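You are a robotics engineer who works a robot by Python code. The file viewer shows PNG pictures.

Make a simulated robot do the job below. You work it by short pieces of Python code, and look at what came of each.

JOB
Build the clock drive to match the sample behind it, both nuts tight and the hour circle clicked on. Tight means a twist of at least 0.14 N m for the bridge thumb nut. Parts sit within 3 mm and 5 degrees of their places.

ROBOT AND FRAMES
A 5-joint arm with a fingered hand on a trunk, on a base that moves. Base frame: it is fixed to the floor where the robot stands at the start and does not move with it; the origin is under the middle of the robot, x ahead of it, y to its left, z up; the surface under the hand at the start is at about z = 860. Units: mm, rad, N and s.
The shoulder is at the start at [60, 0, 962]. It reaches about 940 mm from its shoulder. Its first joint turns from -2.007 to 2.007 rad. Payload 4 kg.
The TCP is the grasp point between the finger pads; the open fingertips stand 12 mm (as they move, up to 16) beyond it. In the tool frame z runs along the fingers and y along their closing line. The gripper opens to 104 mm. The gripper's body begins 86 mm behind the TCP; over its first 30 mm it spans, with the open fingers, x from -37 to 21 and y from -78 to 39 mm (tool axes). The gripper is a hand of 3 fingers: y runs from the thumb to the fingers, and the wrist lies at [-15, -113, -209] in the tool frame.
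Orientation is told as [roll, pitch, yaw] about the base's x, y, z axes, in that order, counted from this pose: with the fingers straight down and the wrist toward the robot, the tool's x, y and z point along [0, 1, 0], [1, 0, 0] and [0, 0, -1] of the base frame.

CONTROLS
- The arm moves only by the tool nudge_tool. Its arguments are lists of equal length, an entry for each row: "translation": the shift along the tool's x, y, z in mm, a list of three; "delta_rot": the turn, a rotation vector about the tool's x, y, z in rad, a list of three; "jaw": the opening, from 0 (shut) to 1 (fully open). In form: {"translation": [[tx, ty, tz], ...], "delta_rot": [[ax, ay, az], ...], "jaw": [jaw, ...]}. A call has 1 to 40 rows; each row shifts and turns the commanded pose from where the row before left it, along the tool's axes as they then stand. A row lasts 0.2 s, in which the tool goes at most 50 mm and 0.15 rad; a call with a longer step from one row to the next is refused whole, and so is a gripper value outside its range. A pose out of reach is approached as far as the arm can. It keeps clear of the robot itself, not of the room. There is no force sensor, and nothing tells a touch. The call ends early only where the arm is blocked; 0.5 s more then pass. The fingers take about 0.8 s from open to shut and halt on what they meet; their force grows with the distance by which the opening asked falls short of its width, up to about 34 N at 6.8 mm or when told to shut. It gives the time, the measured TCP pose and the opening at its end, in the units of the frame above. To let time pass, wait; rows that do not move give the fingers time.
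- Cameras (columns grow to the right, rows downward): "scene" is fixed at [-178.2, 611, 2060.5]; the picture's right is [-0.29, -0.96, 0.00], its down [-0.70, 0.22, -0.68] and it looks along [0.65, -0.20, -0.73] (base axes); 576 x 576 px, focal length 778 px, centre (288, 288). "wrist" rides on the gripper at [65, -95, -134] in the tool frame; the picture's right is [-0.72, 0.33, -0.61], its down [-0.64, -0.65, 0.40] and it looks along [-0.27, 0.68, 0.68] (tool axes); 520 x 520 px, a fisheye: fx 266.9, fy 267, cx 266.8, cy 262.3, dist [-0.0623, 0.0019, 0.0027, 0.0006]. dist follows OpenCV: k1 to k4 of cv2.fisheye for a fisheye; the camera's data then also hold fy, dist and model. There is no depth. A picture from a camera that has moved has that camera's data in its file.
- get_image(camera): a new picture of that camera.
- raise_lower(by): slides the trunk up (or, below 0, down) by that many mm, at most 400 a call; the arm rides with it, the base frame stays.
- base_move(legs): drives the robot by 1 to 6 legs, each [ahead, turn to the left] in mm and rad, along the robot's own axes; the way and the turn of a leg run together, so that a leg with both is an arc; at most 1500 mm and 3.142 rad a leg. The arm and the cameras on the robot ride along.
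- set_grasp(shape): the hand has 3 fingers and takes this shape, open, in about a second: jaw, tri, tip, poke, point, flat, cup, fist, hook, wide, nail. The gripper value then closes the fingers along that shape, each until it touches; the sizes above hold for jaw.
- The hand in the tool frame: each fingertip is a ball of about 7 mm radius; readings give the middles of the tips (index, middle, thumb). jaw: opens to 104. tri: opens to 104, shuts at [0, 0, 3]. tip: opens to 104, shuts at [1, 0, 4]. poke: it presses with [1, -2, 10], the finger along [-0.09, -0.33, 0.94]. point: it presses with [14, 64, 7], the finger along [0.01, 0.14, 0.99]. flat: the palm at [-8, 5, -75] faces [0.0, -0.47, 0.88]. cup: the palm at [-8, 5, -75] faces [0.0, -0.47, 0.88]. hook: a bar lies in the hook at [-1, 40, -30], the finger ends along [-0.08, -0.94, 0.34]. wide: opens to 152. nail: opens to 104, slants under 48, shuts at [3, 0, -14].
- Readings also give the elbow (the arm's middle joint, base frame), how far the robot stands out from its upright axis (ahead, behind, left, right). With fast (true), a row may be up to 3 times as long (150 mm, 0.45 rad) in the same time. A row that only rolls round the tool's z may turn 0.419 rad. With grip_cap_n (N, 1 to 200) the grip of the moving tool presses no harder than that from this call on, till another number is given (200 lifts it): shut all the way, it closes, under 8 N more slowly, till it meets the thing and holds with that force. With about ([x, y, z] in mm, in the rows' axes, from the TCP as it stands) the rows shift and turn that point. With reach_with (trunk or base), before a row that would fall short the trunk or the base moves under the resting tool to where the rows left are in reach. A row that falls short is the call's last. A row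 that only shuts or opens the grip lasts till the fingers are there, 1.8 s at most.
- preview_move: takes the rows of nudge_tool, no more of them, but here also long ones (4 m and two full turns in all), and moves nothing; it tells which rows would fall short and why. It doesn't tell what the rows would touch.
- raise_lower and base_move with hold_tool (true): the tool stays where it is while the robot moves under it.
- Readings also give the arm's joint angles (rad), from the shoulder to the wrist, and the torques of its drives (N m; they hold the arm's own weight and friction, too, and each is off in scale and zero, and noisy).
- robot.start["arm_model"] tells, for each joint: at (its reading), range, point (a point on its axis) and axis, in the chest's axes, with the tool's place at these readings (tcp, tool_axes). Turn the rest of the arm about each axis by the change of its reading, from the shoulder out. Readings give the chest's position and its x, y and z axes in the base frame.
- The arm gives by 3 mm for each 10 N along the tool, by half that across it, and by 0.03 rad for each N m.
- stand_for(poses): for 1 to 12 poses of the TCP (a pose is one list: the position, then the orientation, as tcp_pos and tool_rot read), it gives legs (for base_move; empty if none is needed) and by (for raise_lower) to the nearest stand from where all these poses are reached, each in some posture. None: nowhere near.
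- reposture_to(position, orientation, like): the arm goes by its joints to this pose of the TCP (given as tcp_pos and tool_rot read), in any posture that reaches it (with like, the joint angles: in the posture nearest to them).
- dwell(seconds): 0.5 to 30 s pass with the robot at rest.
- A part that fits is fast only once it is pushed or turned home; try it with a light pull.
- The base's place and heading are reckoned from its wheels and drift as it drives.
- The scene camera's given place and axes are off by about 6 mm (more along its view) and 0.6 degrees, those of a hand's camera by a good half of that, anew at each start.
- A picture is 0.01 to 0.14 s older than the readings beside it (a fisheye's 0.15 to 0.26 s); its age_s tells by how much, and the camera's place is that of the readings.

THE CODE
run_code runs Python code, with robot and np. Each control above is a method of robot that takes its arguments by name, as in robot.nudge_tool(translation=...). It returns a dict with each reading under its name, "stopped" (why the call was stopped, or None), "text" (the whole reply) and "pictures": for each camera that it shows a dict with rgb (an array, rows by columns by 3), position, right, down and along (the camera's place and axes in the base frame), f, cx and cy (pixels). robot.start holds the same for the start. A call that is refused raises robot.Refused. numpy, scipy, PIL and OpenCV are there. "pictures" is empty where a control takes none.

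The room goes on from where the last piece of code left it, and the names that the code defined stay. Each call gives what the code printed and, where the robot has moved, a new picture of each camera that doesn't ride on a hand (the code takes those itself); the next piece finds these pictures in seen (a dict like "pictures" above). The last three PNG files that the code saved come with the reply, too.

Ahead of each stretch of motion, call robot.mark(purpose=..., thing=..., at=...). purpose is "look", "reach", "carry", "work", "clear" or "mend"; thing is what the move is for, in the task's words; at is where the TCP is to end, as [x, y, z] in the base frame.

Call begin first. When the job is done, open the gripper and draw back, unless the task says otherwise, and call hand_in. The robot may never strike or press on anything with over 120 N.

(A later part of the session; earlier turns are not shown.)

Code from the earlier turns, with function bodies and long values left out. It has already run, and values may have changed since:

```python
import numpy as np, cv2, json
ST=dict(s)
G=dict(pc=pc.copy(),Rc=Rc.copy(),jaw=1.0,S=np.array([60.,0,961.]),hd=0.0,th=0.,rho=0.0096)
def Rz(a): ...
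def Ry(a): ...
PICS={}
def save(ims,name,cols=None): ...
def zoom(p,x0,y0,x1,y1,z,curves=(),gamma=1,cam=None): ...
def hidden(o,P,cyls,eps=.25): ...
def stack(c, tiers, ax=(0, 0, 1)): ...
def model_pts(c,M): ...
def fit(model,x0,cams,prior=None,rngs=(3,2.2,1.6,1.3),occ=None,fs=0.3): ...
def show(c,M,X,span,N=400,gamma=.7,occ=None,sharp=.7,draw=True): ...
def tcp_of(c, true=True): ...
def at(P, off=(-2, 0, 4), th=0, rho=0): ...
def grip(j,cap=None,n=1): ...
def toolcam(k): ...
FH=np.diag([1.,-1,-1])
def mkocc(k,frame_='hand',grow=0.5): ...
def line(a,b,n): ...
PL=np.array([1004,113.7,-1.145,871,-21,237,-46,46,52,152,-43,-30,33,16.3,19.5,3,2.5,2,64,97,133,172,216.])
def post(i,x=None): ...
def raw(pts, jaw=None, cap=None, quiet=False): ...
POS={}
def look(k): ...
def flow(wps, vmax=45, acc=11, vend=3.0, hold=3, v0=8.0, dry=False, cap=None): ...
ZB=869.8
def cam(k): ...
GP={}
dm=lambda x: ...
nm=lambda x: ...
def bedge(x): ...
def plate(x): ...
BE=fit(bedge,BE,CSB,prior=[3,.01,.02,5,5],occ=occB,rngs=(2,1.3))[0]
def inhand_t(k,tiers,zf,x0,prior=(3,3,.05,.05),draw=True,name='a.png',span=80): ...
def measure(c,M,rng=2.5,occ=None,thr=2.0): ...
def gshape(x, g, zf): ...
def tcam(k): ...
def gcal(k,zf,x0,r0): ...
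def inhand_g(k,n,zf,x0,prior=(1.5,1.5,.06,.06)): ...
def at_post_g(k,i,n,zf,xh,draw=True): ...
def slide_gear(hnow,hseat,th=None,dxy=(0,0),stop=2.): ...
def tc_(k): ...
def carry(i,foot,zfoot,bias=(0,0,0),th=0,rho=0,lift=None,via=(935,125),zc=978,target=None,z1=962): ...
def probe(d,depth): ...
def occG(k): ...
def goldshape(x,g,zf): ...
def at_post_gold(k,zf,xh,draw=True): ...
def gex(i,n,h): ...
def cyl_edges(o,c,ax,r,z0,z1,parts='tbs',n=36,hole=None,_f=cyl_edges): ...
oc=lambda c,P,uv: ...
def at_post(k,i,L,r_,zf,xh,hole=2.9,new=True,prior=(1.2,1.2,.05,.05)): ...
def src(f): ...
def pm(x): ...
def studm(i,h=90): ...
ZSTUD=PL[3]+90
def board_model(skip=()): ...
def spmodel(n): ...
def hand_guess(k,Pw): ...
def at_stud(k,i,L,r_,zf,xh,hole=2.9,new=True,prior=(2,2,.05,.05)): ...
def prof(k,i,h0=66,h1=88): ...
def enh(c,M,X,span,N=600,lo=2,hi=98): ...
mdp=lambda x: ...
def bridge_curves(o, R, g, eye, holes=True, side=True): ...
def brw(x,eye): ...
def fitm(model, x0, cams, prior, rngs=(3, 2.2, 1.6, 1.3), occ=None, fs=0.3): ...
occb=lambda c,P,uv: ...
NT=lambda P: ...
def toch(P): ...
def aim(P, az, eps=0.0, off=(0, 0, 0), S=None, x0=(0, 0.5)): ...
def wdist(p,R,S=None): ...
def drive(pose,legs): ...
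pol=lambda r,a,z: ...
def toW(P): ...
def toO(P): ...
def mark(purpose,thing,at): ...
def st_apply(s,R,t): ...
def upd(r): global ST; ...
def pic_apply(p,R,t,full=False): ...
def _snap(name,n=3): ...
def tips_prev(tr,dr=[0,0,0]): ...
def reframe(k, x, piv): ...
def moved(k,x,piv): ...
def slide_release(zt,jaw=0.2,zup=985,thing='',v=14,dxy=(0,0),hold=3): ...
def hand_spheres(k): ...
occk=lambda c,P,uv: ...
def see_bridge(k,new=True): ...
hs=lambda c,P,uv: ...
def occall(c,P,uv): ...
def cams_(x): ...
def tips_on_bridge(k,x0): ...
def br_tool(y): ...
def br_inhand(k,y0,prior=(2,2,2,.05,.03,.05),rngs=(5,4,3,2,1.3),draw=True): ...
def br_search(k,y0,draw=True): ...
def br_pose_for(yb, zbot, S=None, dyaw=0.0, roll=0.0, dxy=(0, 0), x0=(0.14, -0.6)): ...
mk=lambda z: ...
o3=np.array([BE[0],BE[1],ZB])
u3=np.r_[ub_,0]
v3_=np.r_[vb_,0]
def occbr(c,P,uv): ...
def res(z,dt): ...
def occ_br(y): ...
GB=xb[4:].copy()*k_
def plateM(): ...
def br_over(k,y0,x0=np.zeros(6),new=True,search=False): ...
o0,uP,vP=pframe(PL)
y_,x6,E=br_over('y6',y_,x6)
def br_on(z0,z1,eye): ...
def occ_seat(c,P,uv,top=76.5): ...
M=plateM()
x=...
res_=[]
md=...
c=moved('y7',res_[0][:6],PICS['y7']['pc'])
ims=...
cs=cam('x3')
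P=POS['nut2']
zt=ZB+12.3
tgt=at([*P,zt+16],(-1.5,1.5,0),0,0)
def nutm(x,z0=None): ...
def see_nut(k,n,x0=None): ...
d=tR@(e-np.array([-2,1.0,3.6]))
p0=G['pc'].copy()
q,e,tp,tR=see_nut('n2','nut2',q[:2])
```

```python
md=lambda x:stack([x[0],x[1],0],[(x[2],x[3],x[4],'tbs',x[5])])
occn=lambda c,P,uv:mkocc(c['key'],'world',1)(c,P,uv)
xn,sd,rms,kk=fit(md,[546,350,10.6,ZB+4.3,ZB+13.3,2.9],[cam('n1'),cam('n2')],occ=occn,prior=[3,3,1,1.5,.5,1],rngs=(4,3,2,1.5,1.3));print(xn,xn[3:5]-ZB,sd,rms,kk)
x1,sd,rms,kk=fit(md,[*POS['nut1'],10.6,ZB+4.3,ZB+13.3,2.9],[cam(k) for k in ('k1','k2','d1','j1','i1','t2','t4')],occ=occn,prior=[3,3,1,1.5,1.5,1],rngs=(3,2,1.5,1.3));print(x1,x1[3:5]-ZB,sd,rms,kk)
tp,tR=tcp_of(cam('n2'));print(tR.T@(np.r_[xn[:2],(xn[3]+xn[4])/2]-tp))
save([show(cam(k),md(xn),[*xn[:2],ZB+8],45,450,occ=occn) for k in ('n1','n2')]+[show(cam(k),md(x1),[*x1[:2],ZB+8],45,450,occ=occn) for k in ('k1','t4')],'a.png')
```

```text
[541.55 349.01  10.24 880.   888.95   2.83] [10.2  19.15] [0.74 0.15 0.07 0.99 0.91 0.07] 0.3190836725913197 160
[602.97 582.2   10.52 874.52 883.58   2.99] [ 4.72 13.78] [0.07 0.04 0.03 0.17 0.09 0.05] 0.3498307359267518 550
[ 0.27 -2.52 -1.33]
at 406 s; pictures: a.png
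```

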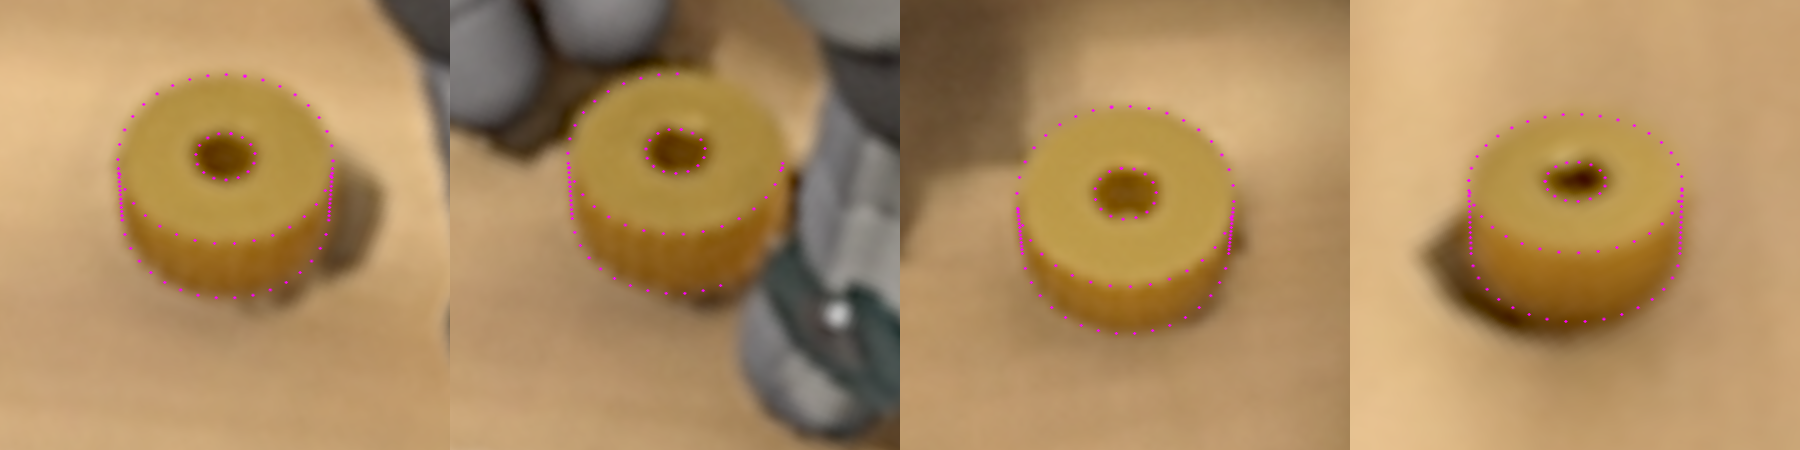

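```python
GP['nut1']=np.array([602.97,582.2,10.52,883.58,2.99]);POS['nut1']=x1[:2].copy()
def nutm(x,z0=None):
    z0=ZB if z0 is None else z0
    return stack([x[0],x[1],0],[(10.52,z0+4.7,z0+13.8,'tbs',2.95)])
MB=bedge(BE)+[line(o3+u3*10,o3+u3*(BE[3]-10),50),line(o3+v3_*10,o3+v3_*(BE[4]-10),60)]
# calibrate the two near edges from older pictures
def edges(x): return [line(o3+u3*10+v3_*x[0],o3+u3*(BE[3]-10)+v3_*x[1],50),line(o3+v3_*10+u3*x[2],o3+v3_*(BE[4]-10)+u3*x[3],60)]
print(BE)
for k in ('n1','n2'):
    piv=PICS[k]['pc']
    xx,sd,rms,n=fitm(lambda x,eye:MB+dm(GP['dial'])+nm(GP['nut1'])+nutm(POS['nut2']+x[6:8]),np.zeros(8),lambda x:[moved(k,x[:6],piv)],[3,3,.004,2.,.003,.003,.6,.6],occ=occn,rngs=(4,3,2,1.5,1.3));print(k,xx,sd,rms,n)
    c=moved(k,xx[:6],piv);tp,tR=tcp_of(c);print('true-cmd',tp-piv,'grip point',tR.T@(np.r_[POS['nut2']+xx[6:8],ZB+9.25]-tp))
save([zoom(c,0,0,420,520,2,curves=model_pts(c,MB+dm(GP['dial'])+nm(GP['nut1'])+nutm(POS['nut2']+xx[6:8])))],'a.png')
```

```text
[519.36 298.     0.06 298.1  415.34]
n1 [ 1.49  2.82 -0.   -2.84  0.   -0.01 -0.9   1.11] [0.23 0.43 0.   0.43 0.   0.   0.15 0.31] 0.4023718924628767 359
true-cmd [ 2.43  3.38 -2.71] grip point [-0.59 -2.49 16.33]
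n2 [ 0.35  1.96  0.   -1.29 -0.   -0.01 -0.4  -0.07] [0.13 0.15 0.   0.22 0.   0.   0.1  0.13] 0.3118466120171747 368
true-cmd [ 1.14  2.16 -0.59] grip point [-2.21  0.83  3.5 ]
at 406 s; pictures: a.png
```

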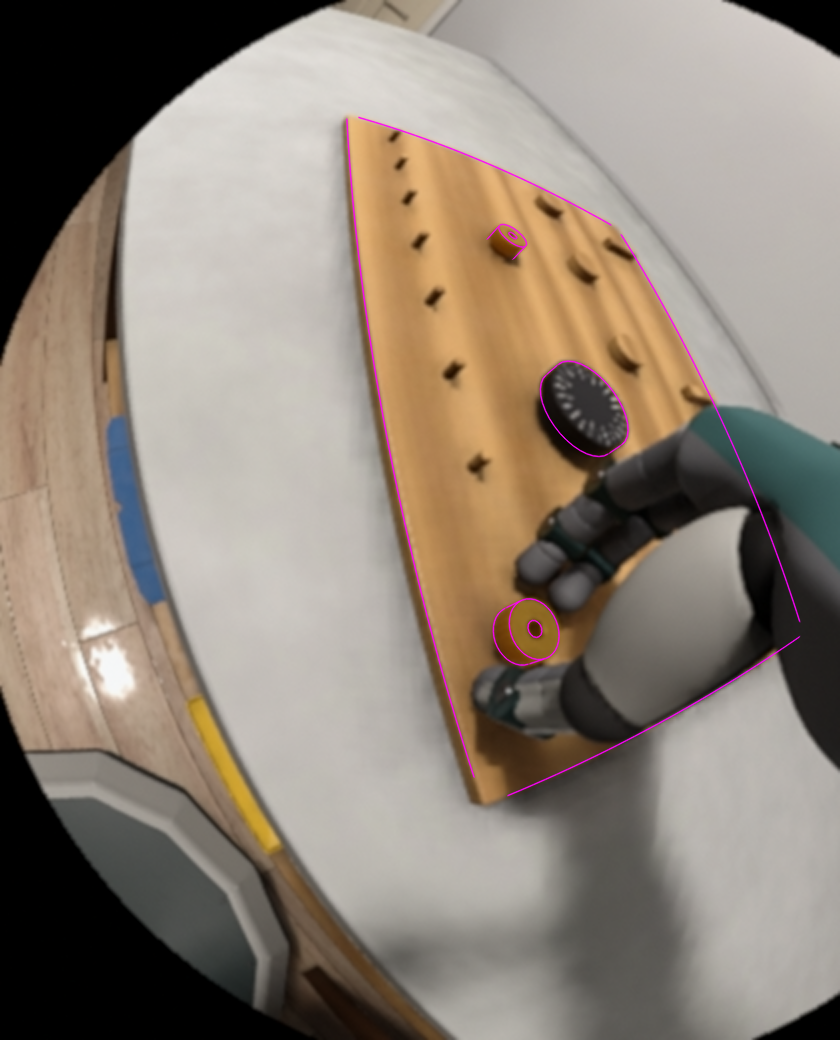

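```python
grip(0.1,cap=8);raw([G['pc']]*2,quiet=True);print(ST['fingertips'])
zf=12.75;NT_=[(10.52,4.7,13.8,'tbs',2.95)]
look('n3');xh=inhand_t('n3',NT_,zf,[-2.2,-.8,0,0],prior=(2,2,.03,.03),span=55)
```

```text
grip t 406.4 w 19.9 [[6.9, 14.4, 4.1], [-11.8, 16.1, 3.4], [0.0, -15.2, 2.8]]
[[6.4, 13.8, 4.3], [-10.5, 14.9, 2.1], [0.0, -15.2, 2.8]]
n3 foot xy(hand) [-2.96 -2.74] tilt deg [-0.64  0.29] sd [0.23 0.18] rms 0.29 50
at 407 s; pictures: scene, a.png
```

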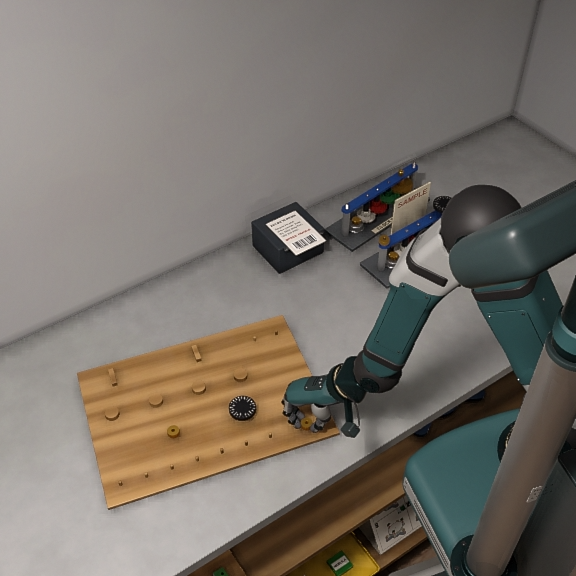

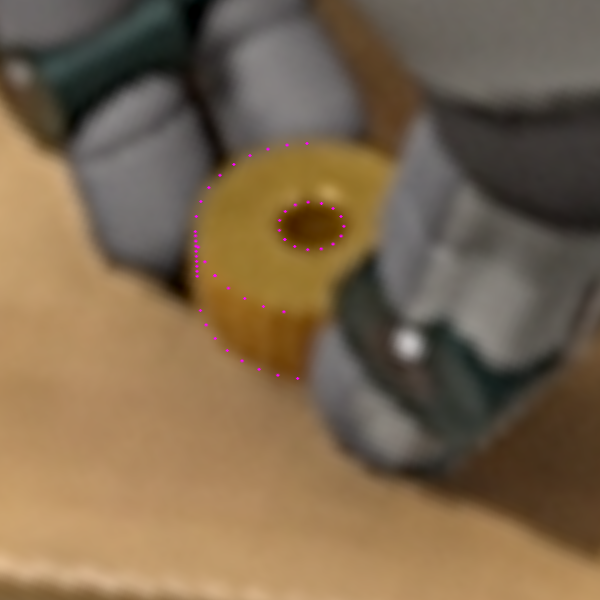

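```python
ZBR=77.0;EXTRA=[]
def locS(k,held=None,x0=np.zeros(6),rngs=(4,3,2,1.5,1.3)):
    piv=PICS[k]['pc'];M=plate(PL)+EXTRA
    def occ(c,P,uv):
        h=occ_seat(c,P,uv,ZBR)
        if held is not None:
            tp,tR=tcp_of(c);h|=hidden(c['position'],P,[(tp+tR@FH@m_[0],tR@FH@np.array(m_[1],float),m_[2]+1.5,m_[3]-1,m_[4]+1) for m_ in held])
        return h|((uv[:,0]>375)&(uv[:,1]>195)&(uv[:,1]<330+(uv[:,0]-375)*1.1))
    md=lambda x,eye:M+bridge_curves(post(0)+[0,0,ZBR]-uP*.4,Rz(PL[2]),GB,eye)
    x,sd,rms,n=fitm(md,x0,lambda x:[moved(k,x,piv)],[1.5,1.5,.002,1.2,.003,.003],occ=occ,rngs=rngs)
    c=moved(k,x,piv);CAMS[k]=c;print(k,'plate fit',x[[0,1,3]],x[[2,4,5]]*1e3,'rms %.2f'%rms,n,'true-cmd',tcp_of(c)[0]-piv)
    return c,md(x,c['position']),occ
CAMS={}
def nut_at(k,i,zf,xh,tiers=None,prior=(.8,.8,.02,.02),new=True):
    tiers=tiers or NT_
    if new: look(k);print(ST['fingertips'])
    xh=inhand_t(k,tiers,zf,xh,prior=prior,draw=False);ax=(xh[2],xh[3],1)
    c,M,occ=locS(k,stack([xh[0],xh[1],-zf],tiers,ax=ax));tp,tR=tcp_of(c);f=tp+tR@FH@np.r_[xh[:2],-zf];e=f-post(i);a=tR@FH@ax
    print('foot - post',e[:2],'foot over plate %.1f'%e[2],'world tilt',np.degrees(a[:2]))
    save([show(c,M,f+[0,0,-15],190,600,occ=occ),show(c,stack(f,tiers,ax=a)+studm(i),f+[0,0,3],2*tiers[0][0]+30,600,gamma=.7)],'a.png')
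    return e,f,xh
foot=FH@np.r_[xh[:2],-zf]
mark('carry','thumb nut for the near stud',[*post(0)[:2],PL[3]+ZBR+zf])
carry(0,foot,ZSTUD+3.5,bias=(0,0.5,0),lift=16,zc=982,via=(905,190),z1=925)
e,f,xh2=nut_at('n4',0,zf,xh)
```

```text
t 411.5 tcp [1000.04, 117.19, 978.9] err [ 0.7 -0.5 -1.2] rot err [-2. -1.  3.] w 16.0 chest z 1135.4 tq [0.76, -24.69, -0.33, -6.61, -0.11, -0.93, -0.06]
[[5.8, 14.2, 2.5], [-10.9, 14.9, 4.8], [0.2, -15.0, 3.9]]
n4 foot xy(hand) [-2.97 -2.77] tilt deg [-3.1  -0.07] sd [0.42 0.31] rms 0.49 49
n4 plate fit [ 1.4   0.54 -0.99] [-4.06 -0.73 -2.89] rms 0.37 217 true-cmd [ 1.72  0.2  -1.24]
foot - post [1.79 0.66] foot over plate 92.3 world tilt [ 0.07 -3.02]
at 412 s; pictures: scene, a.png
```

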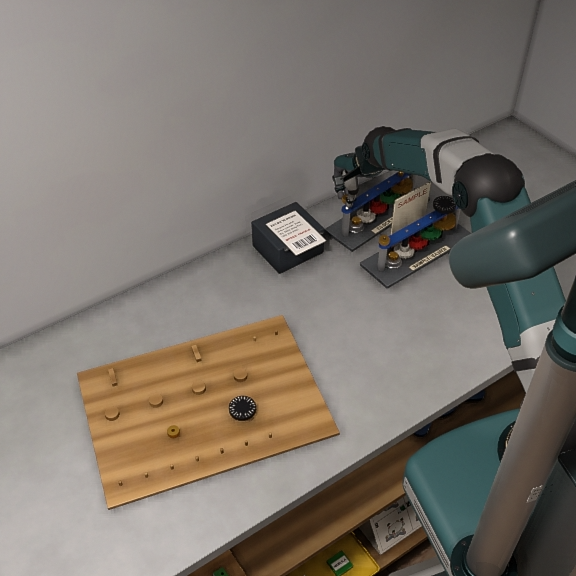

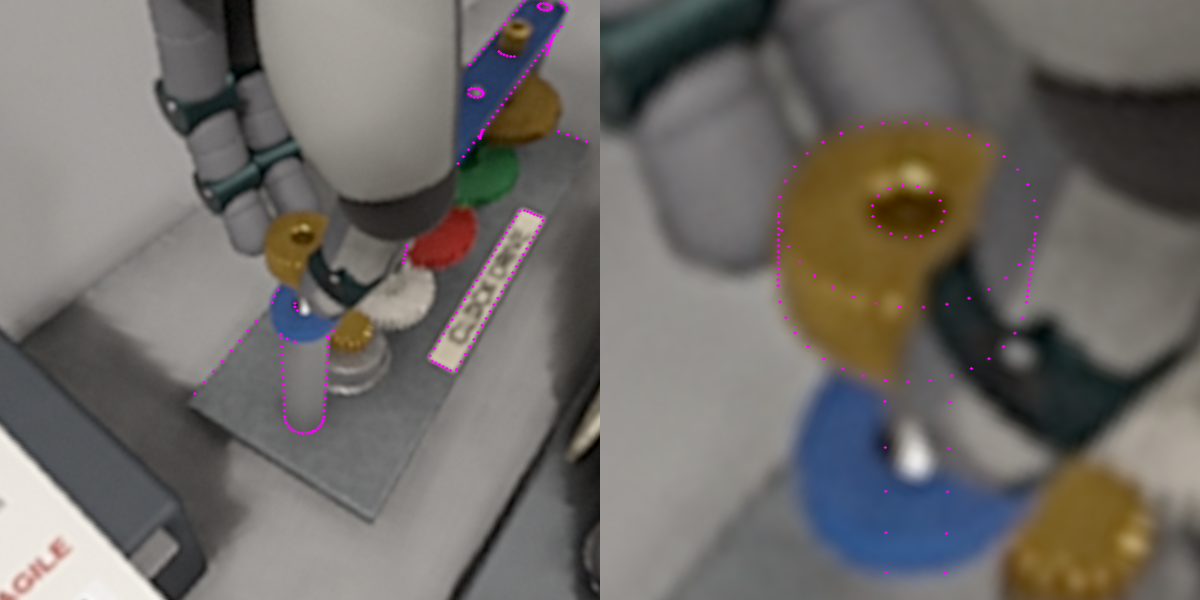

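```python
p0=G['pc'].copy();d=np.array([-1.6,-0.4,-1.2])
raw([p0+d*.6,p0+d*.9,p0+d]+[p0+d]*3)
e,f,xh2=nut_at('n5',0,zf,np.r_[xh2[:2],0,0],prior=(.5,.5,.01,.01))
```

```text
t 412.8 tcp [997.24, 117.06, 978.8] err [-0.5 -0.2 -0.1] rot err [-2. -1.  3.] w 15.9 chest z 1135.4 tq [0.86, -24.13, -0.27, -6.76, -0.08, -0.85, -0.02]
[[5.8, 14.2, 2.5], [-10.9, 14.9, 4.8], [0.2, -15.0, 3.9]]
n5 foot xy(hand) [-2.58 -2.43] tilt deg [-5.85  0.18] sd [0.4  0.25] rms 0.48 46
n5 plate fit [ 0.01  0.51 -1.1 ] [-3.76  0.08 -5.72] rms 0.37 215 true-cmd [ 0.85  0.36 -0.71]
foot - post [-1.01  0.8 ] foot over plate 91.6 world tilt [-0.13 -5.82]
at 413 s; pictures: scene, a.png
```

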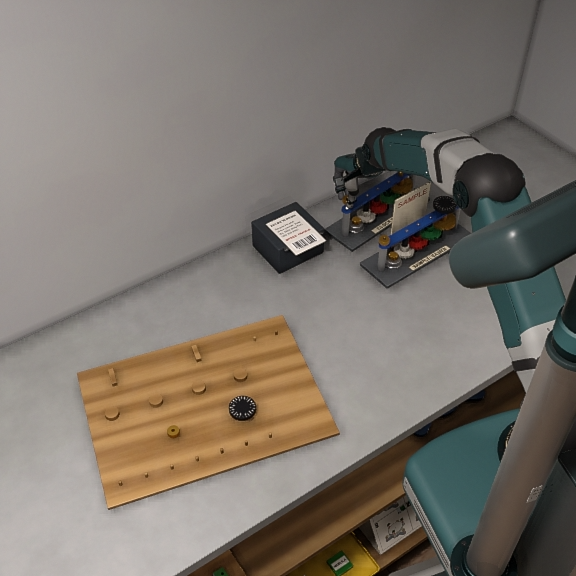

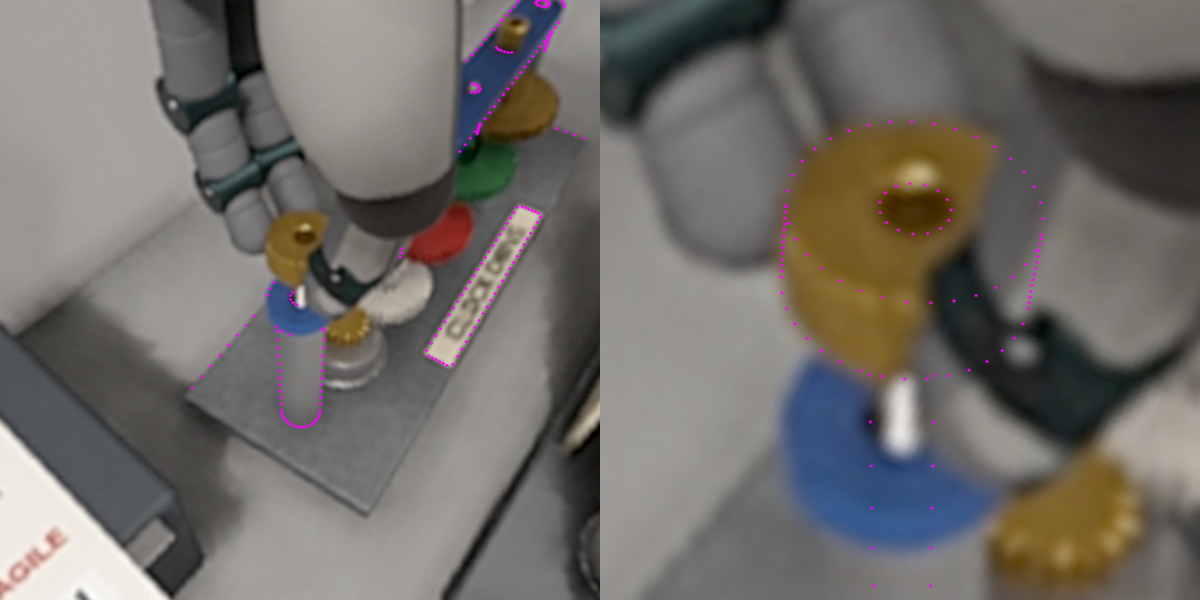

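```python
mdn=lambda x,z=zf:stack([x[0],x[1],-z],NT_,ax=(x[2],x[3],1))
ims=[show(toolcam(k),mdn(xh),[-3,-2,-4],42,500,gamma=.8) for k in ('n3','n4','n5')]
xf=inhand_t('n5',NT_,zf,xh2,prior=(3,3,.2,.2),draw=False)
ims.append(show(toolcam('n5'),mdn(xf),[-3,-2,-4],42,500,gamma=.8))
save(ims,'a.png')
```

```text
n5 foot xy(hand) [-2.48 -2.53] tilt deg [-6.41  0.81] sd [0.43 0.39] rms 0.47 45
at 413 s; pictures: a.png
```

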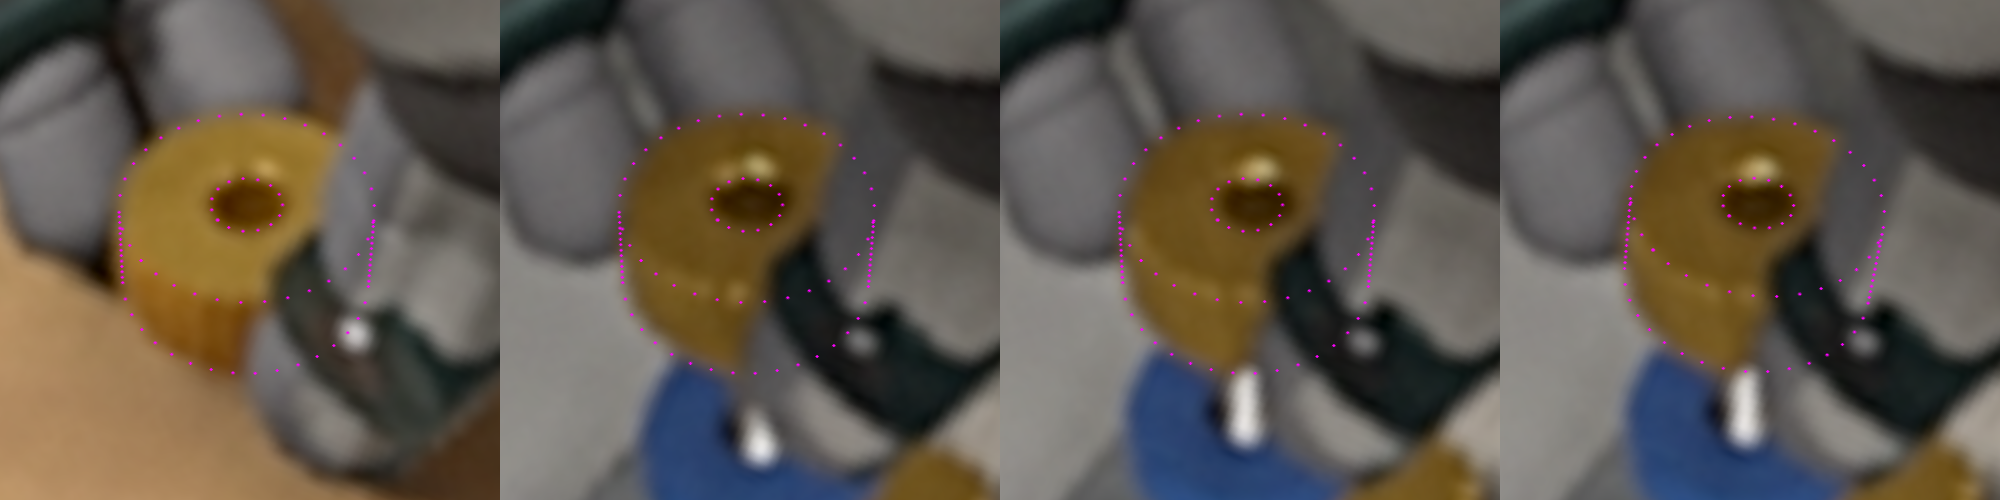

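```python
probe([0.6,-0.1],6)
xh3=np.array([-3.4,-2.5,0,0])
e,f,xh3=nut_at('n6',0,zf,xh3,prior=(.5,.5,.004,.004))
```

```text
t 414.5 tcp [998.63, 117.88, 970.5] err [ 0.3  0.7 -2.4] rot err [-2. -1.  4.] w 14.6 chest z 1135.4 tq [0.48, -24.71, -0.38, -6.58, -0.09, -0.83, -0.01]
[[5.7, 13.9, 3.8], [-10.9, 14.9, 4.8], [0.2, -15.0, 3.9]]
n6 foot xy(hand) [-3.38 -2.11] tilt deg [-0.01 -0.01] sd [0.13 0.15] rms 0.42 46
n6 plate fit [ 1.03  1.46 -1.42] [-4.16 -1.71 -2.38] rms 0.36 211 true-cmd [ 1.62  1.36 -1.74]
foot - post [0.03 0.86] foot over plate 84.6 world tilt [-0.13  0.09]
at 415 s; pictures: scene, a.png
```

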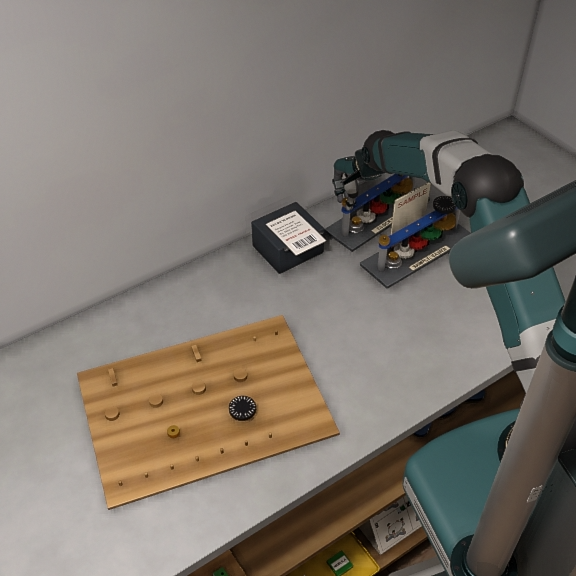

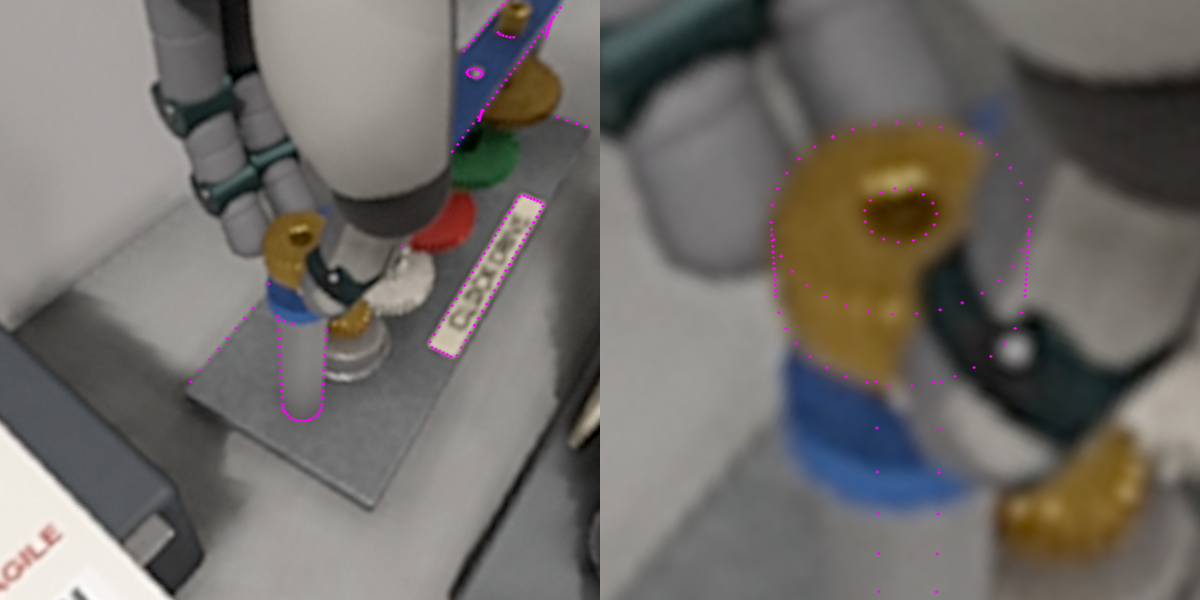

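```python
probe([-0.1,-0.7],4.3)
e,f,xh3=nut_at('n7',0,zf,xh3,prior=(.5,.5,.004,.004))
```

```text
t 416.2 tcp [998.84, 116.48, 969.3] err [0.6 0.  0.7] rot err [-2. -1.  5.] w 14.4 chest z 1135.4 tq [0.9, -24.72, -0.34, -6.68, -0.1, -0.89, -0.04]
[[5.7, 13.9, 3.8], [-10.9, 14.9, 4.8], [0.2, -15.0, 3.9]]
n7 foot xy(hand) [-3.2  -1.72] tilt deg [-0.04 -0.01] sd [0.15 0.16] rms 0.46 46
n7 plate fit [ 1.99  1.48 -0.28] [-4.63 -1.32 -1.81] rms 0.37 208 true-cmd [ 2.27  1.14 -0.27]
foot - post [0.18 0.1 ] foot over plate 81.7 world tilt [-0.09  0.08]
at 416 s; pictures: scene, a.png
```

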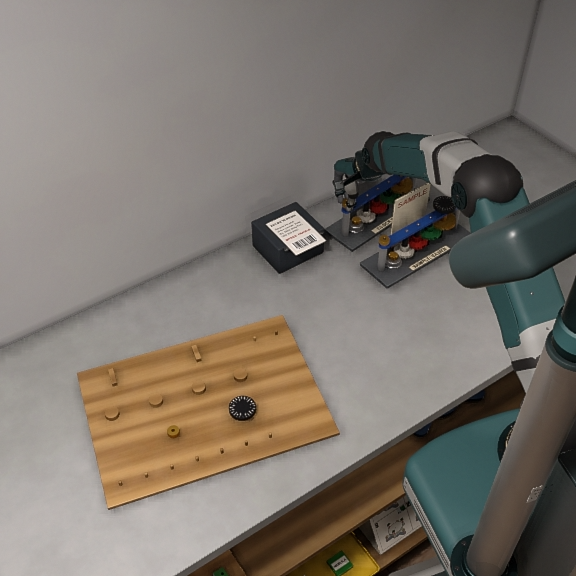

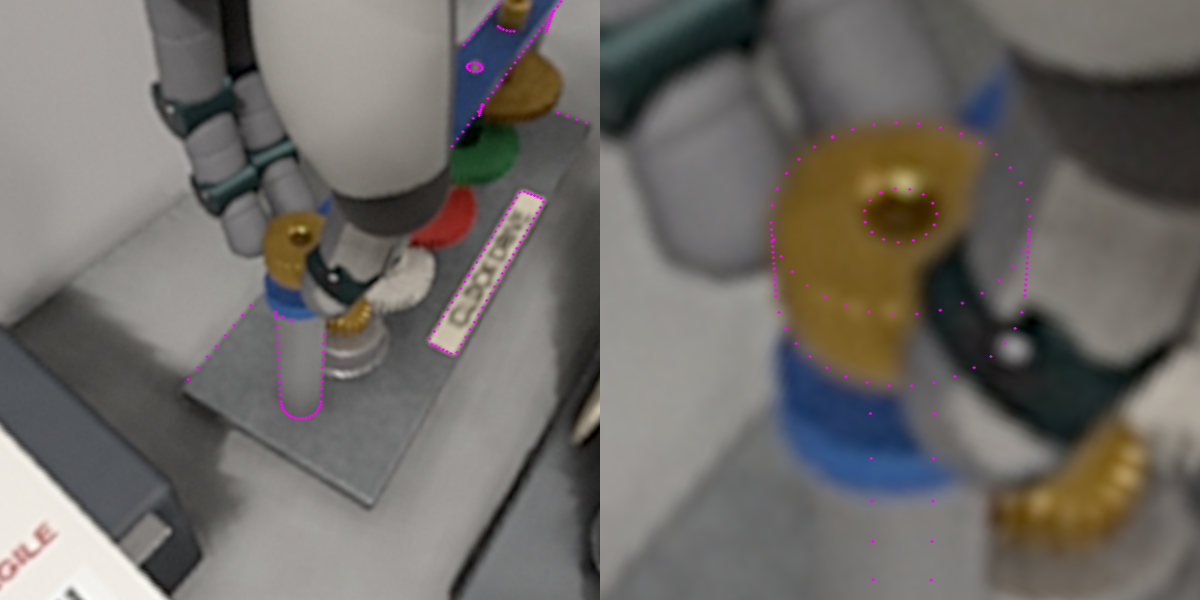

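```python
probe([0,0],4.5)
e,f,xh3=nut_at('n8',0,zf,xh3,prior=(.5,.5,.004,.004))
```

```text
t 417.9 tcp [998.65, 116.18, 965.6] err [ 0.4 -0.3  1.5] rot err [-2. -3.  5.] w 15.3 chest z 1135.4 tq [0.24, -21.81, -0.15, -4.99, -0.11, -0.25, -0.03]
[[5.7, 13.9, 3.8], [-10.2, 15.4, 3.5], [0.2, -15.0, 3.9]]
n8 foot xy(hand) [-3.34 -2.85] tilt deg [0.   0.03] sd [0.19 0.18] rms 0.47 48
n8 plate fit [1.1  1.48 0.36] [-4.31 -1.18 -3.7 ] rms 0.34 202 true-cmd [1.68 1.39 1.73]
foot - post [0.77 0.28] foot over plate 79.3 world tilt [-0.33  0.11]
at 418 s; pictures: scene, a.png
```

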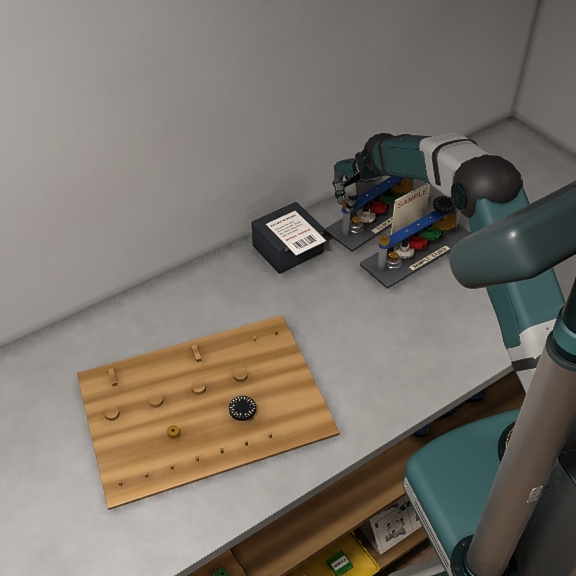

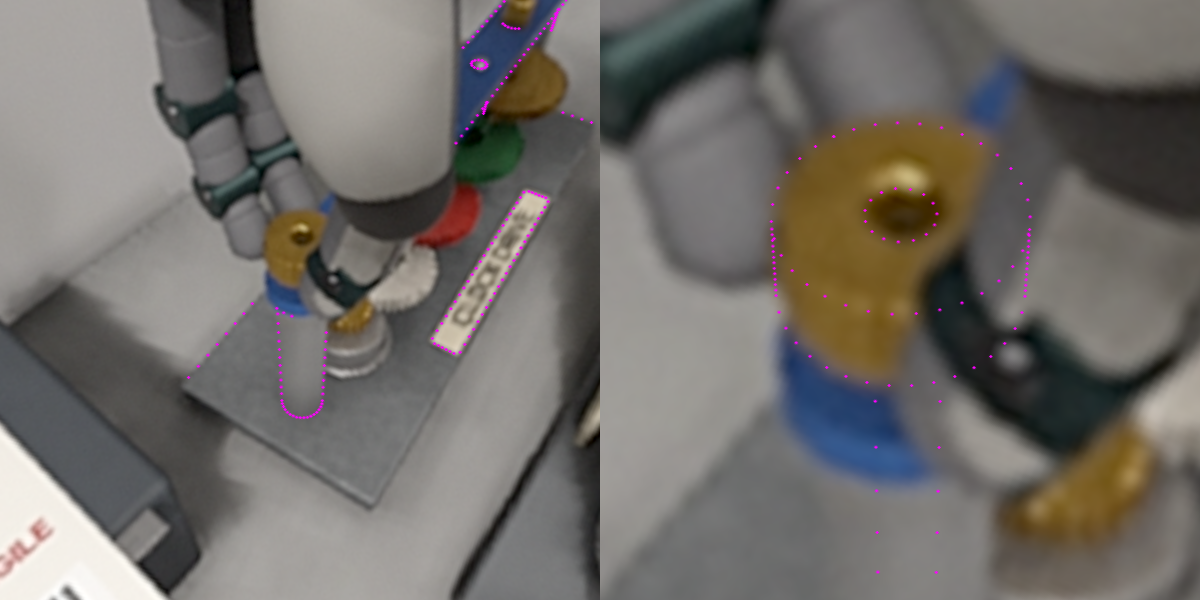

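```python
print(ST['time_s'], G['pc'])
def az_of(R): return np.arctan2(R[1,1],R[0,1])
def twist_rows(P,off,az0,az1,n,eps0=0.,eps1=None,jaw0=None,jaw1=None,dP=(0,0,0),ease=True):
    eps1=eps0 if eps1 is None else eps1;jaw0=G['jaw'] if jaw0 is None else jaw0;jaw1=jaw0 if jaw1 is None else jaw1
    rows=[];x0=(G['th'],G['rho'])
    for i in range(1,n+1):
        s=i/n;s=.5*s+.5*(3*s*s-2*s**3) if ease else s
        p,th,rho,R=aim(np.array(P)+s*np.array(dP),az0+(az1-az0)*s,eps0+(eps1-eps0)*s,off,x0=x0);x0=(th,rho)
        rows.append([*p,th,rho,jaw0+(jaw1-jaw0)*s])
    return rows
OFFN=np.array([-3.3,2.4,3.5]);PN=G['pc']+G['Rc']@OFFN;AZ0=az_of(G['Rc']);print(PN-post(0),np.degrees(AZ0))
mark('work','thumb nut on the near stud',G['pc'])
rows=twist_rows(PN,OFFN,AZ0,AZ0-np.radians(18),5,dP=(0,0,0.6))
raw(rows+[rows[-1]]*3);print(ST['fingertips'])
look('n9');c,M,occ=locS('n9')
def nut_w(i,x): return stack(post(i)+[x[0],x[1],x[2]],NT_,ax=(x[3],x[4],1))
def occ_h(c,P,uv): return mkocc(c['key'],'world',.8)(c,P,uv)
xn,sd,rms,n=fit(lambda x:nut_w(0,x),[0,0,80,0,0],[c],prior=[.5,.5,2,.1,.1],occ=occ_h,rngs=(4,3,2,1.3));print(xn[:3],np.degrees(xn[3:]),sd,rms,n)
save([show(c,M,post(0)+[0,0,65],190,600,occ=occ),show(c,nut_w(0,xn),post(0)+[0,0,86],55,600,occ=occ_h)],'a.png')
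```

```text
417.9 [998.22 116.45 964.06]
[-1.42 -1.07 86.75] 3.7168968651120866
t 419.8 tcp [1000.04, 116.69, 967.4] err [0.9 0.5 2.1] rot err [-1. -3.  3.] w 15.0 chest z 1135.4 tq [0.07, -22.57, -0.25, -5.85, -0.09, -0.69, -0.02]
[[5.7, 13.9, 3.8], [-11.3, 14.7, 3.6], [0.2, -16.2, 3.1]]
n9 plate fit [2.32 0.97 0.45] [-6.34  0.68  1.79] rms 0.32 106 true-cmd [2.75 1.26 0.95]
[-0.3   0.87 81.84] [-1.4  -0.77] [0.72 0.4  0.98 0.02 0.02] 0.2973522132292217 52
at 420 s; pictures: scene, a.png
```

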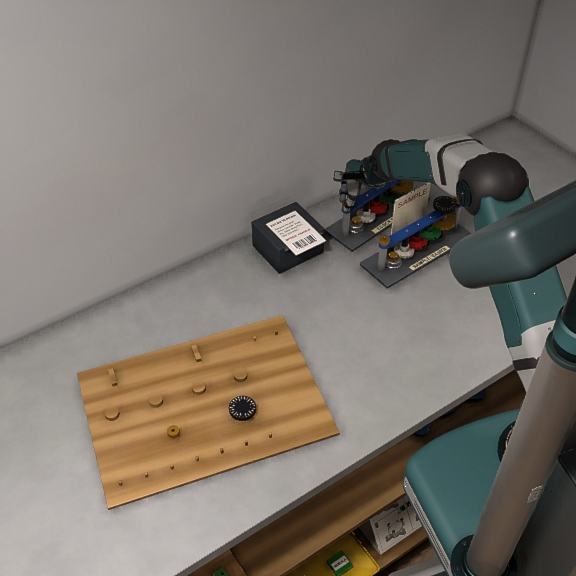

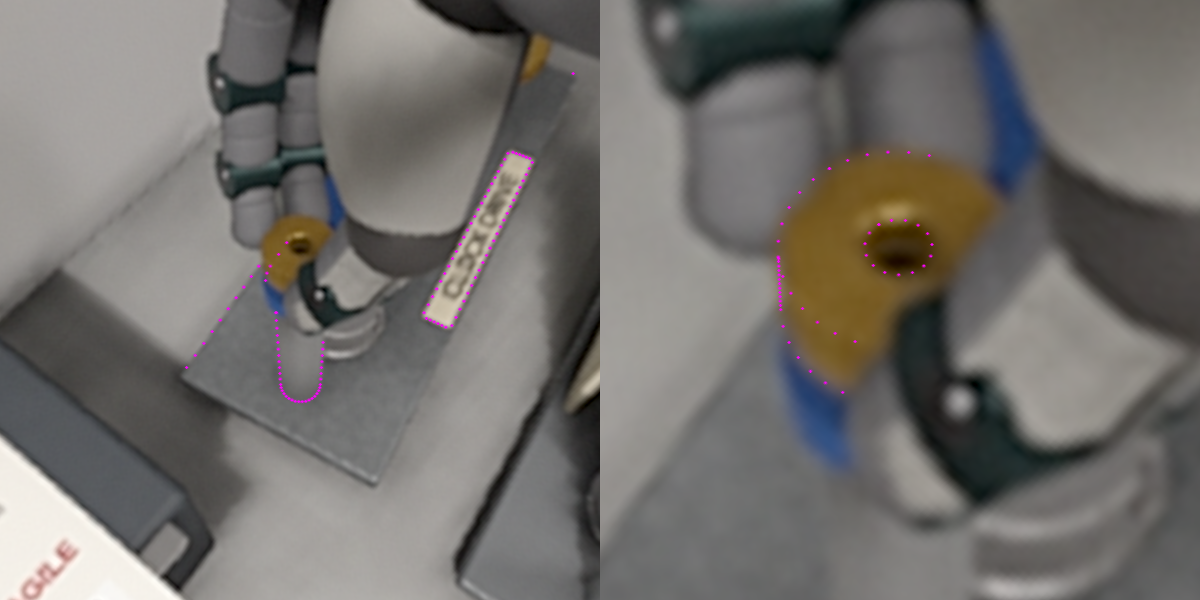

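```python
AX=PN-1.7*np.array([np.cos(AZ0),np.sin(AZ0),0]);AX[2]=PL[3]+89
JS=0.30;EPS_S=0.08
def thumb_off(j): return np.array([0,-(52*j+7.2),3.0])
def circ_pose(AX,ang,Rx=14.3,Ry=15.5,z=0.,j=JS,th=EPS_S,az=None):
    # thumb ball on an ellipse about the nut; ang 0 = near side, growing clockwise from above
    az=AZ0 if az is None else az;ey=np.array([np.cos(az),np.sin(az),0]);ex=np.array([-ey[1],ey[0],0])
    P=AX-ey*Ry*np.cos(ang)+ex*Rx*np.sin(ang)+[0,0,z];return [*at(P,thumb_off(j),th,0),th,0,j]
grip(JS)
end=np.array(circ_pose(AX,0,Ry=21));st=np.array([*G['pc'],G['th'],G['rho'],JS])
raw([st+(end-st)*s for s in (.2,.5,.8,1,1,1,1)]);print(ST['fingertips'])
def nut_height(k,i,z0=80,new=True,prior=3.,name='a.png'):
    if new: look(k)
    c,M,occ=locS(k)
    # local fit: nut on the stud's axis, the bridge's end and the pillar share one small shift
    def md(x,eye):
        o=post(0)+[x[0],x[1],ZBR]-uP*.4;B=bridge_curves(o,Rz(PL[2]),GB,eye,holes=False)
        B=[b[np.linalg.norm((b-post(i))[:,:2],axis=1)<45] for b in B];B=[b for b in B if len(b)>2]
        return B+stack(post(i)+[x[0],x[1],x[2]],NT_)+stack(post(i)+[x[0],x[1],0],[(8.03,20,69.2,'s')])
    keep=md([0,0,z0],c['position']);nb=[len(b) for b in keep if isinstance(b,np.ndarray)]
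    B0=[b for b in keep if isinstance(b,np.ndarray)]
    md2=lambda x,eye:[b+[x[0],x[1],0] for b in B0]+stack(post(i)+[x[0],x[1],x[2]],NT_)+stack(post(i)+[x[0],x[1],0],[(8.03,20,69.2,'s')])
    oc=lambda c,P,uv:occ_seat(c,P,uv,ZBR)
    x,sd,rms,n=fitm(md2,[0,0,z0],[c],[.6,.6,prior],occ=oc,rngs=(4,3,2,1.5,1.3));print('nut foot over plate %.2f'%x[2],'shift',x[:2],'sd',sd,'rms %.2f'%rms,n)
    save([show(c,md2(x,None),post(i)+[0,0,84],55,600,occ=oc,gamma=.7)],name);return x[2]
h=nut_height('n10',0,80.5)
```

```text
grip t 421.0 w 30.5 [[5.8, 23.1, 3.9], [-10.9, 23.2, 4.3], [0.2, -23.9, 3.2]]
t 422.5 tcp [1001.07, 113.7, 966.9] err [ 0.4  0.5 -0.7] rot err [ 1. -1.  0.] w 30.5 chest z 1135.4 tq [0.74, -23.55, -0.27, -6.49, -0.12, -0.85, -0.01]
[[5.8, 23.1, 3.9], [-11.4, 22.0, 4.9], [0.2, -23.9, 3.2]]
n10 plate fit [ 1.62  1.22 -1.26] [-5.03 -2.34 -2.92] rms 0.36 215 true-cmd [ 1.95  0.52 -1.25]
nut foot over plate 80.12 shift [0.09 0.23] sd [0.47 0.24 0.53] rms 0.45 89
at 423 s; pictures: scene, a.png
```

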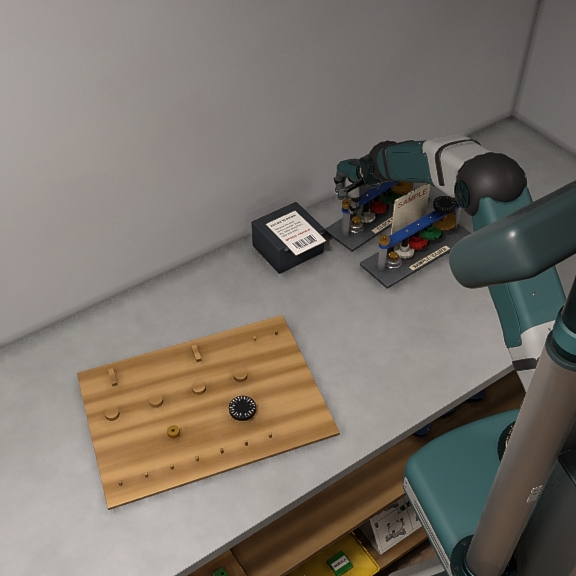

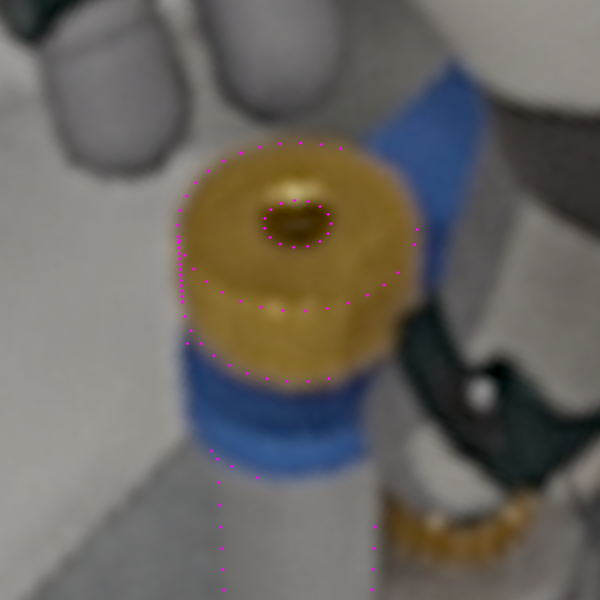

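```python
def spin(AX,a0,a1,lead=None,Rx=14.3,Ry=15.5,z0=0,z1=0,per=12,out=0,az=None,th=EPS_S,hold=3):
    n=int(round((a1-a0)/(2*np.pi)*per));rows=[]
    for i in range(1,n+1):
        s=i/n;ex=(lead or 0)*max(0,1-i/2.)+out*max(0,1-(n-i)/2.)
        rows.append(circ_pose(AX,a0+(a1-a0)*s,Rx+ex,Ry+ex,z0+(z1-z0)*s,az=az,th=th))
    rows+= [rows[-1]]*hold
    for i in range(0,len(rows),40): raw(rows[i:i+40])
    print(ST['fingertips'])
mark('work','thumb nut on the near stud',G['pc'])
spin(AX,0,3.5*np.pi,lead=4,z0=0.8,z1=0)
h=nut_height('n11',0,79)
```

```text
t 427.8 tcp [1023.41, 99.41, 967.3] err [ 0.9 -0.4 -0.3] rot err [-2. -2.  2.] w 30.2 chest z 1135.4 tq [-1.55, -25.02, -0.25, -6.95, -0.1, -1.16, 0.12]
[[5.8, 23.1, 3.9], [-11.4, 22.0, 4.9], [-2.5, -24.3, 3.0]]
n11 plate fit [ 0.63  0.92 -0.91] [-5.91 -0.44 -3.37] rms 0.40 229 true-cmd [ 0.76  1.14 -0.9 ]
nut foot over plate 79.52 shift [-0.13  0.28] sd [0.28 0.17 0.39] rms 0.48 112
at 428 s; pictures: scene, a.png
```

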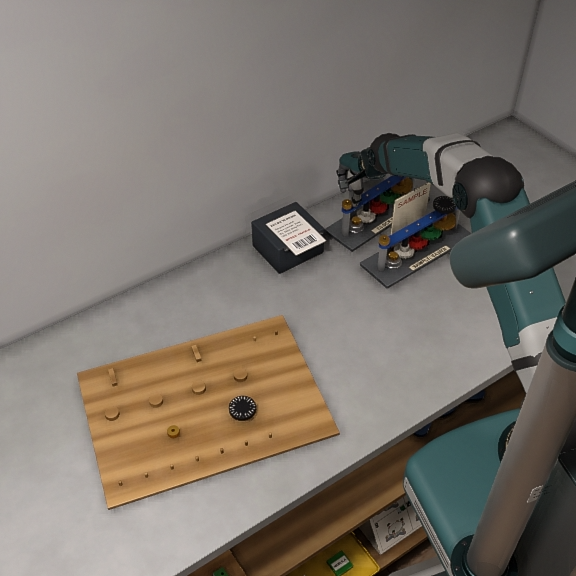

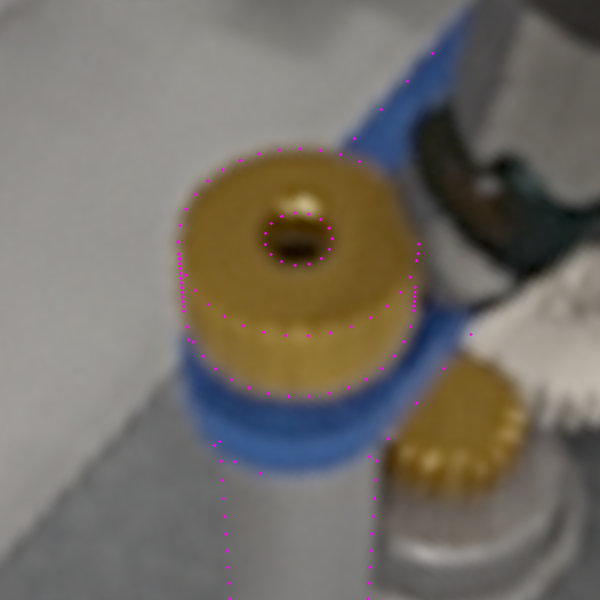

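```python
NG=dict(r=10.9,z0=4.7,z1=13.8,hole=3.0,rb=10.5,tb=6.8)
def end_curves(i,eye,sh,g):
    P=post(i)+[sh[0],sh[1],0];d=(np.array(eye)-P)[:2];a0=np.arctan2(d[1],d[0]);out=PL[2]+(np.pi if i==0 else 0)
    C=[]
    if i==0:
        an=np.linspace(out-1.3,out+1.55,26);C.append(np.c_[P[0]+g['rb']*np.cos(an),P[1]+g['rb']*np.sin(an),0*an+PL[3]+ZBR-g['tb']])
    sg=1 if i==0 else -1
    C.append(line(P+uP*sg*2-vP*g['rb']+[0,0,ZBR-g['tb']],P+uP*sg*34-vP*g['rb']+[0,0,ZBR-g['tb']],16))
    C.append(line(P+uP*sg*8+vP*g['rb']+[0,0,ZBR],P+uP*sg*36+vP*g['rb']+[0,0,ZBR],14))
    return C
def nut_model(i,eye,sh,h,g): return end_curves(i,eye,sh,g)+stack(post(i)+[sh[0],sh[1],h],[(g['r'],g['z0'],g['z1'],'tbs',g['hole'])])
def occ_n(c,P,uv): return mkocc(c['key'],'world',1.8)(c,P,uv)
def nut_height(k,i,z0=80,new=True,draw=True):
    if new: look(k);locS(k)
    c=CAMS[k];x,sd,rms,n=fitm(lambda x,eye:nut_model(i,eye,x[:2],x[2],NG),[0,0,z0],[c],[1,1,4],occ=occ_n,rngs=(4,3,2,1.5,1.3))
    print(k,'nut foot over plate %.2f'%x[2],'shift',x[:2],'sd',sd,'rms %.2f'%rms,n)
    im=show(c,nut_model(i,c['position'],x[:2],x[2],NG),post(i)+[0,0,83],50,600,occ=occ_n,gamma=.7)
    if draw: save([im],'a.png')
    return x[2],im
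for k in ('n10','n11'):
    c=CAMS[k]
    x,sd,rms,n=fitm(lambda x,eye:nut_model(0,eye,x[:2],x[2],dict(NG,r=x[3],z0=x[4],hole=x[5],rb=x[6])),[0,0,80,10.9,4.7,3,10.5],[c],[.6,.6,4,1,1,1,.5],occ=occ_n,rngs=(4,3,2,1.5,1.3));print(k,x,sd,rms,n)
ims=[nut_height(k,0,80,False,False)[1] for k in ('n10','n11')];save(ims,'a.png')
```

```text
n10 [ 1.42 -0.52 78.6  10.8   3.98  2.92 11.37] [0.31 0.26 0.39 0.16 0.3  0.13 0.32] 0.38880342509732846 85
n11 [ 0.48 -0.13 78.57 10.74  4.24  2.9  10.74] [0.12 0.11 0.23 0.1  0.34 0.12 0.09] 0.41318653308093845 116
n10 nut foot over plate 79.41 shift [ 0.54 -0.08] sd [0.19 0.11 0.25] rms 0.44 84
n11 nut foot over plate 78.42 shift [ 0.44 -0.11] sd [0.13 0.1  0.22] rms 0.43 117
at 428 s; pictures: a.png
```

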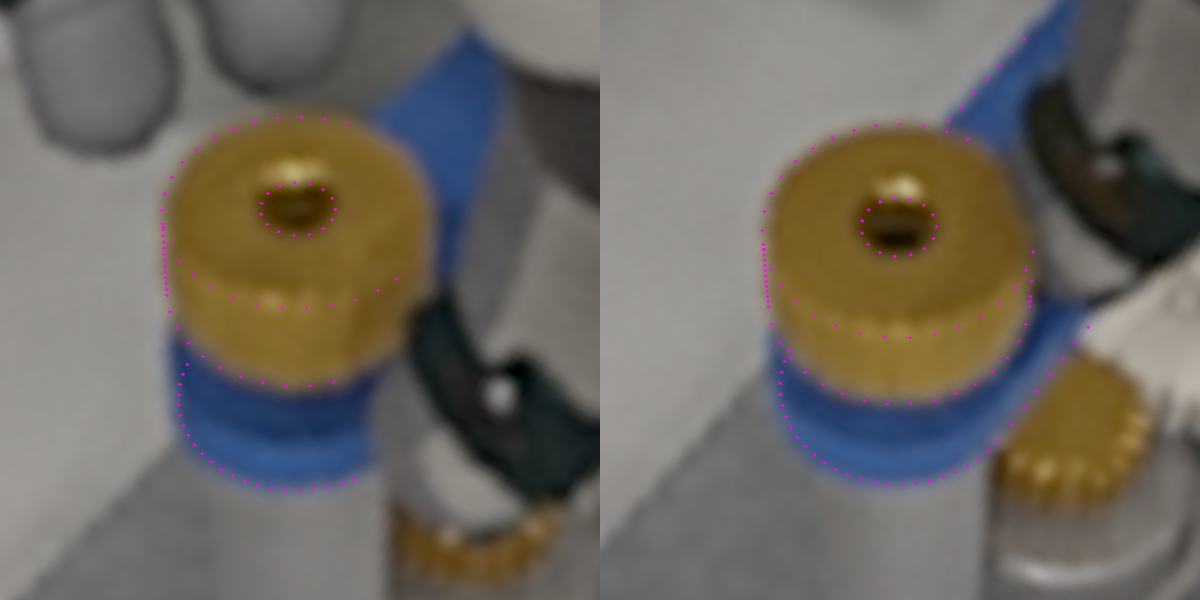

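```python
spin(AX,3.5*np.pi,7.5*np.pi,z0=0,z1=-.6)
h,im=nut_height('n12',0,78,draw=False)
save([nut_height('n11',0,78.4,False,False)[1],im],'a.png')
```

```text
t 433.7 tcp [1022.9, 99.8, 967.2] err [ 0.4 -0.   0.2] rot err [-3.  1.  6.] w 31.3 chest z 1135.4 tq [-1.82, -24.84, -0.02, -6.71, -0.11, -1.04, 0.13]
[[5.8, 23.1, 3.9], [-11.4, 22.0, 4.9], [-2.5, -24.3, 3.0]]
n12 plate fit [-1.    0.91 -0.62] [-0.7   0.74 -7.31] rms 0.39 226 true-cmd [-0.38  1.38 -0.02]
n12 nut foot over plate 78.08 shift [ 0.03 -0.39] sd [0.14 0.11 0.23] rms 0.45 111
n11 nut foot over plate 78.41 shift [ 0.45 -0.12] sd [0.13 0.1  0.22] rms 0.44 117
at 434 s; pictures: scene, a.png
```

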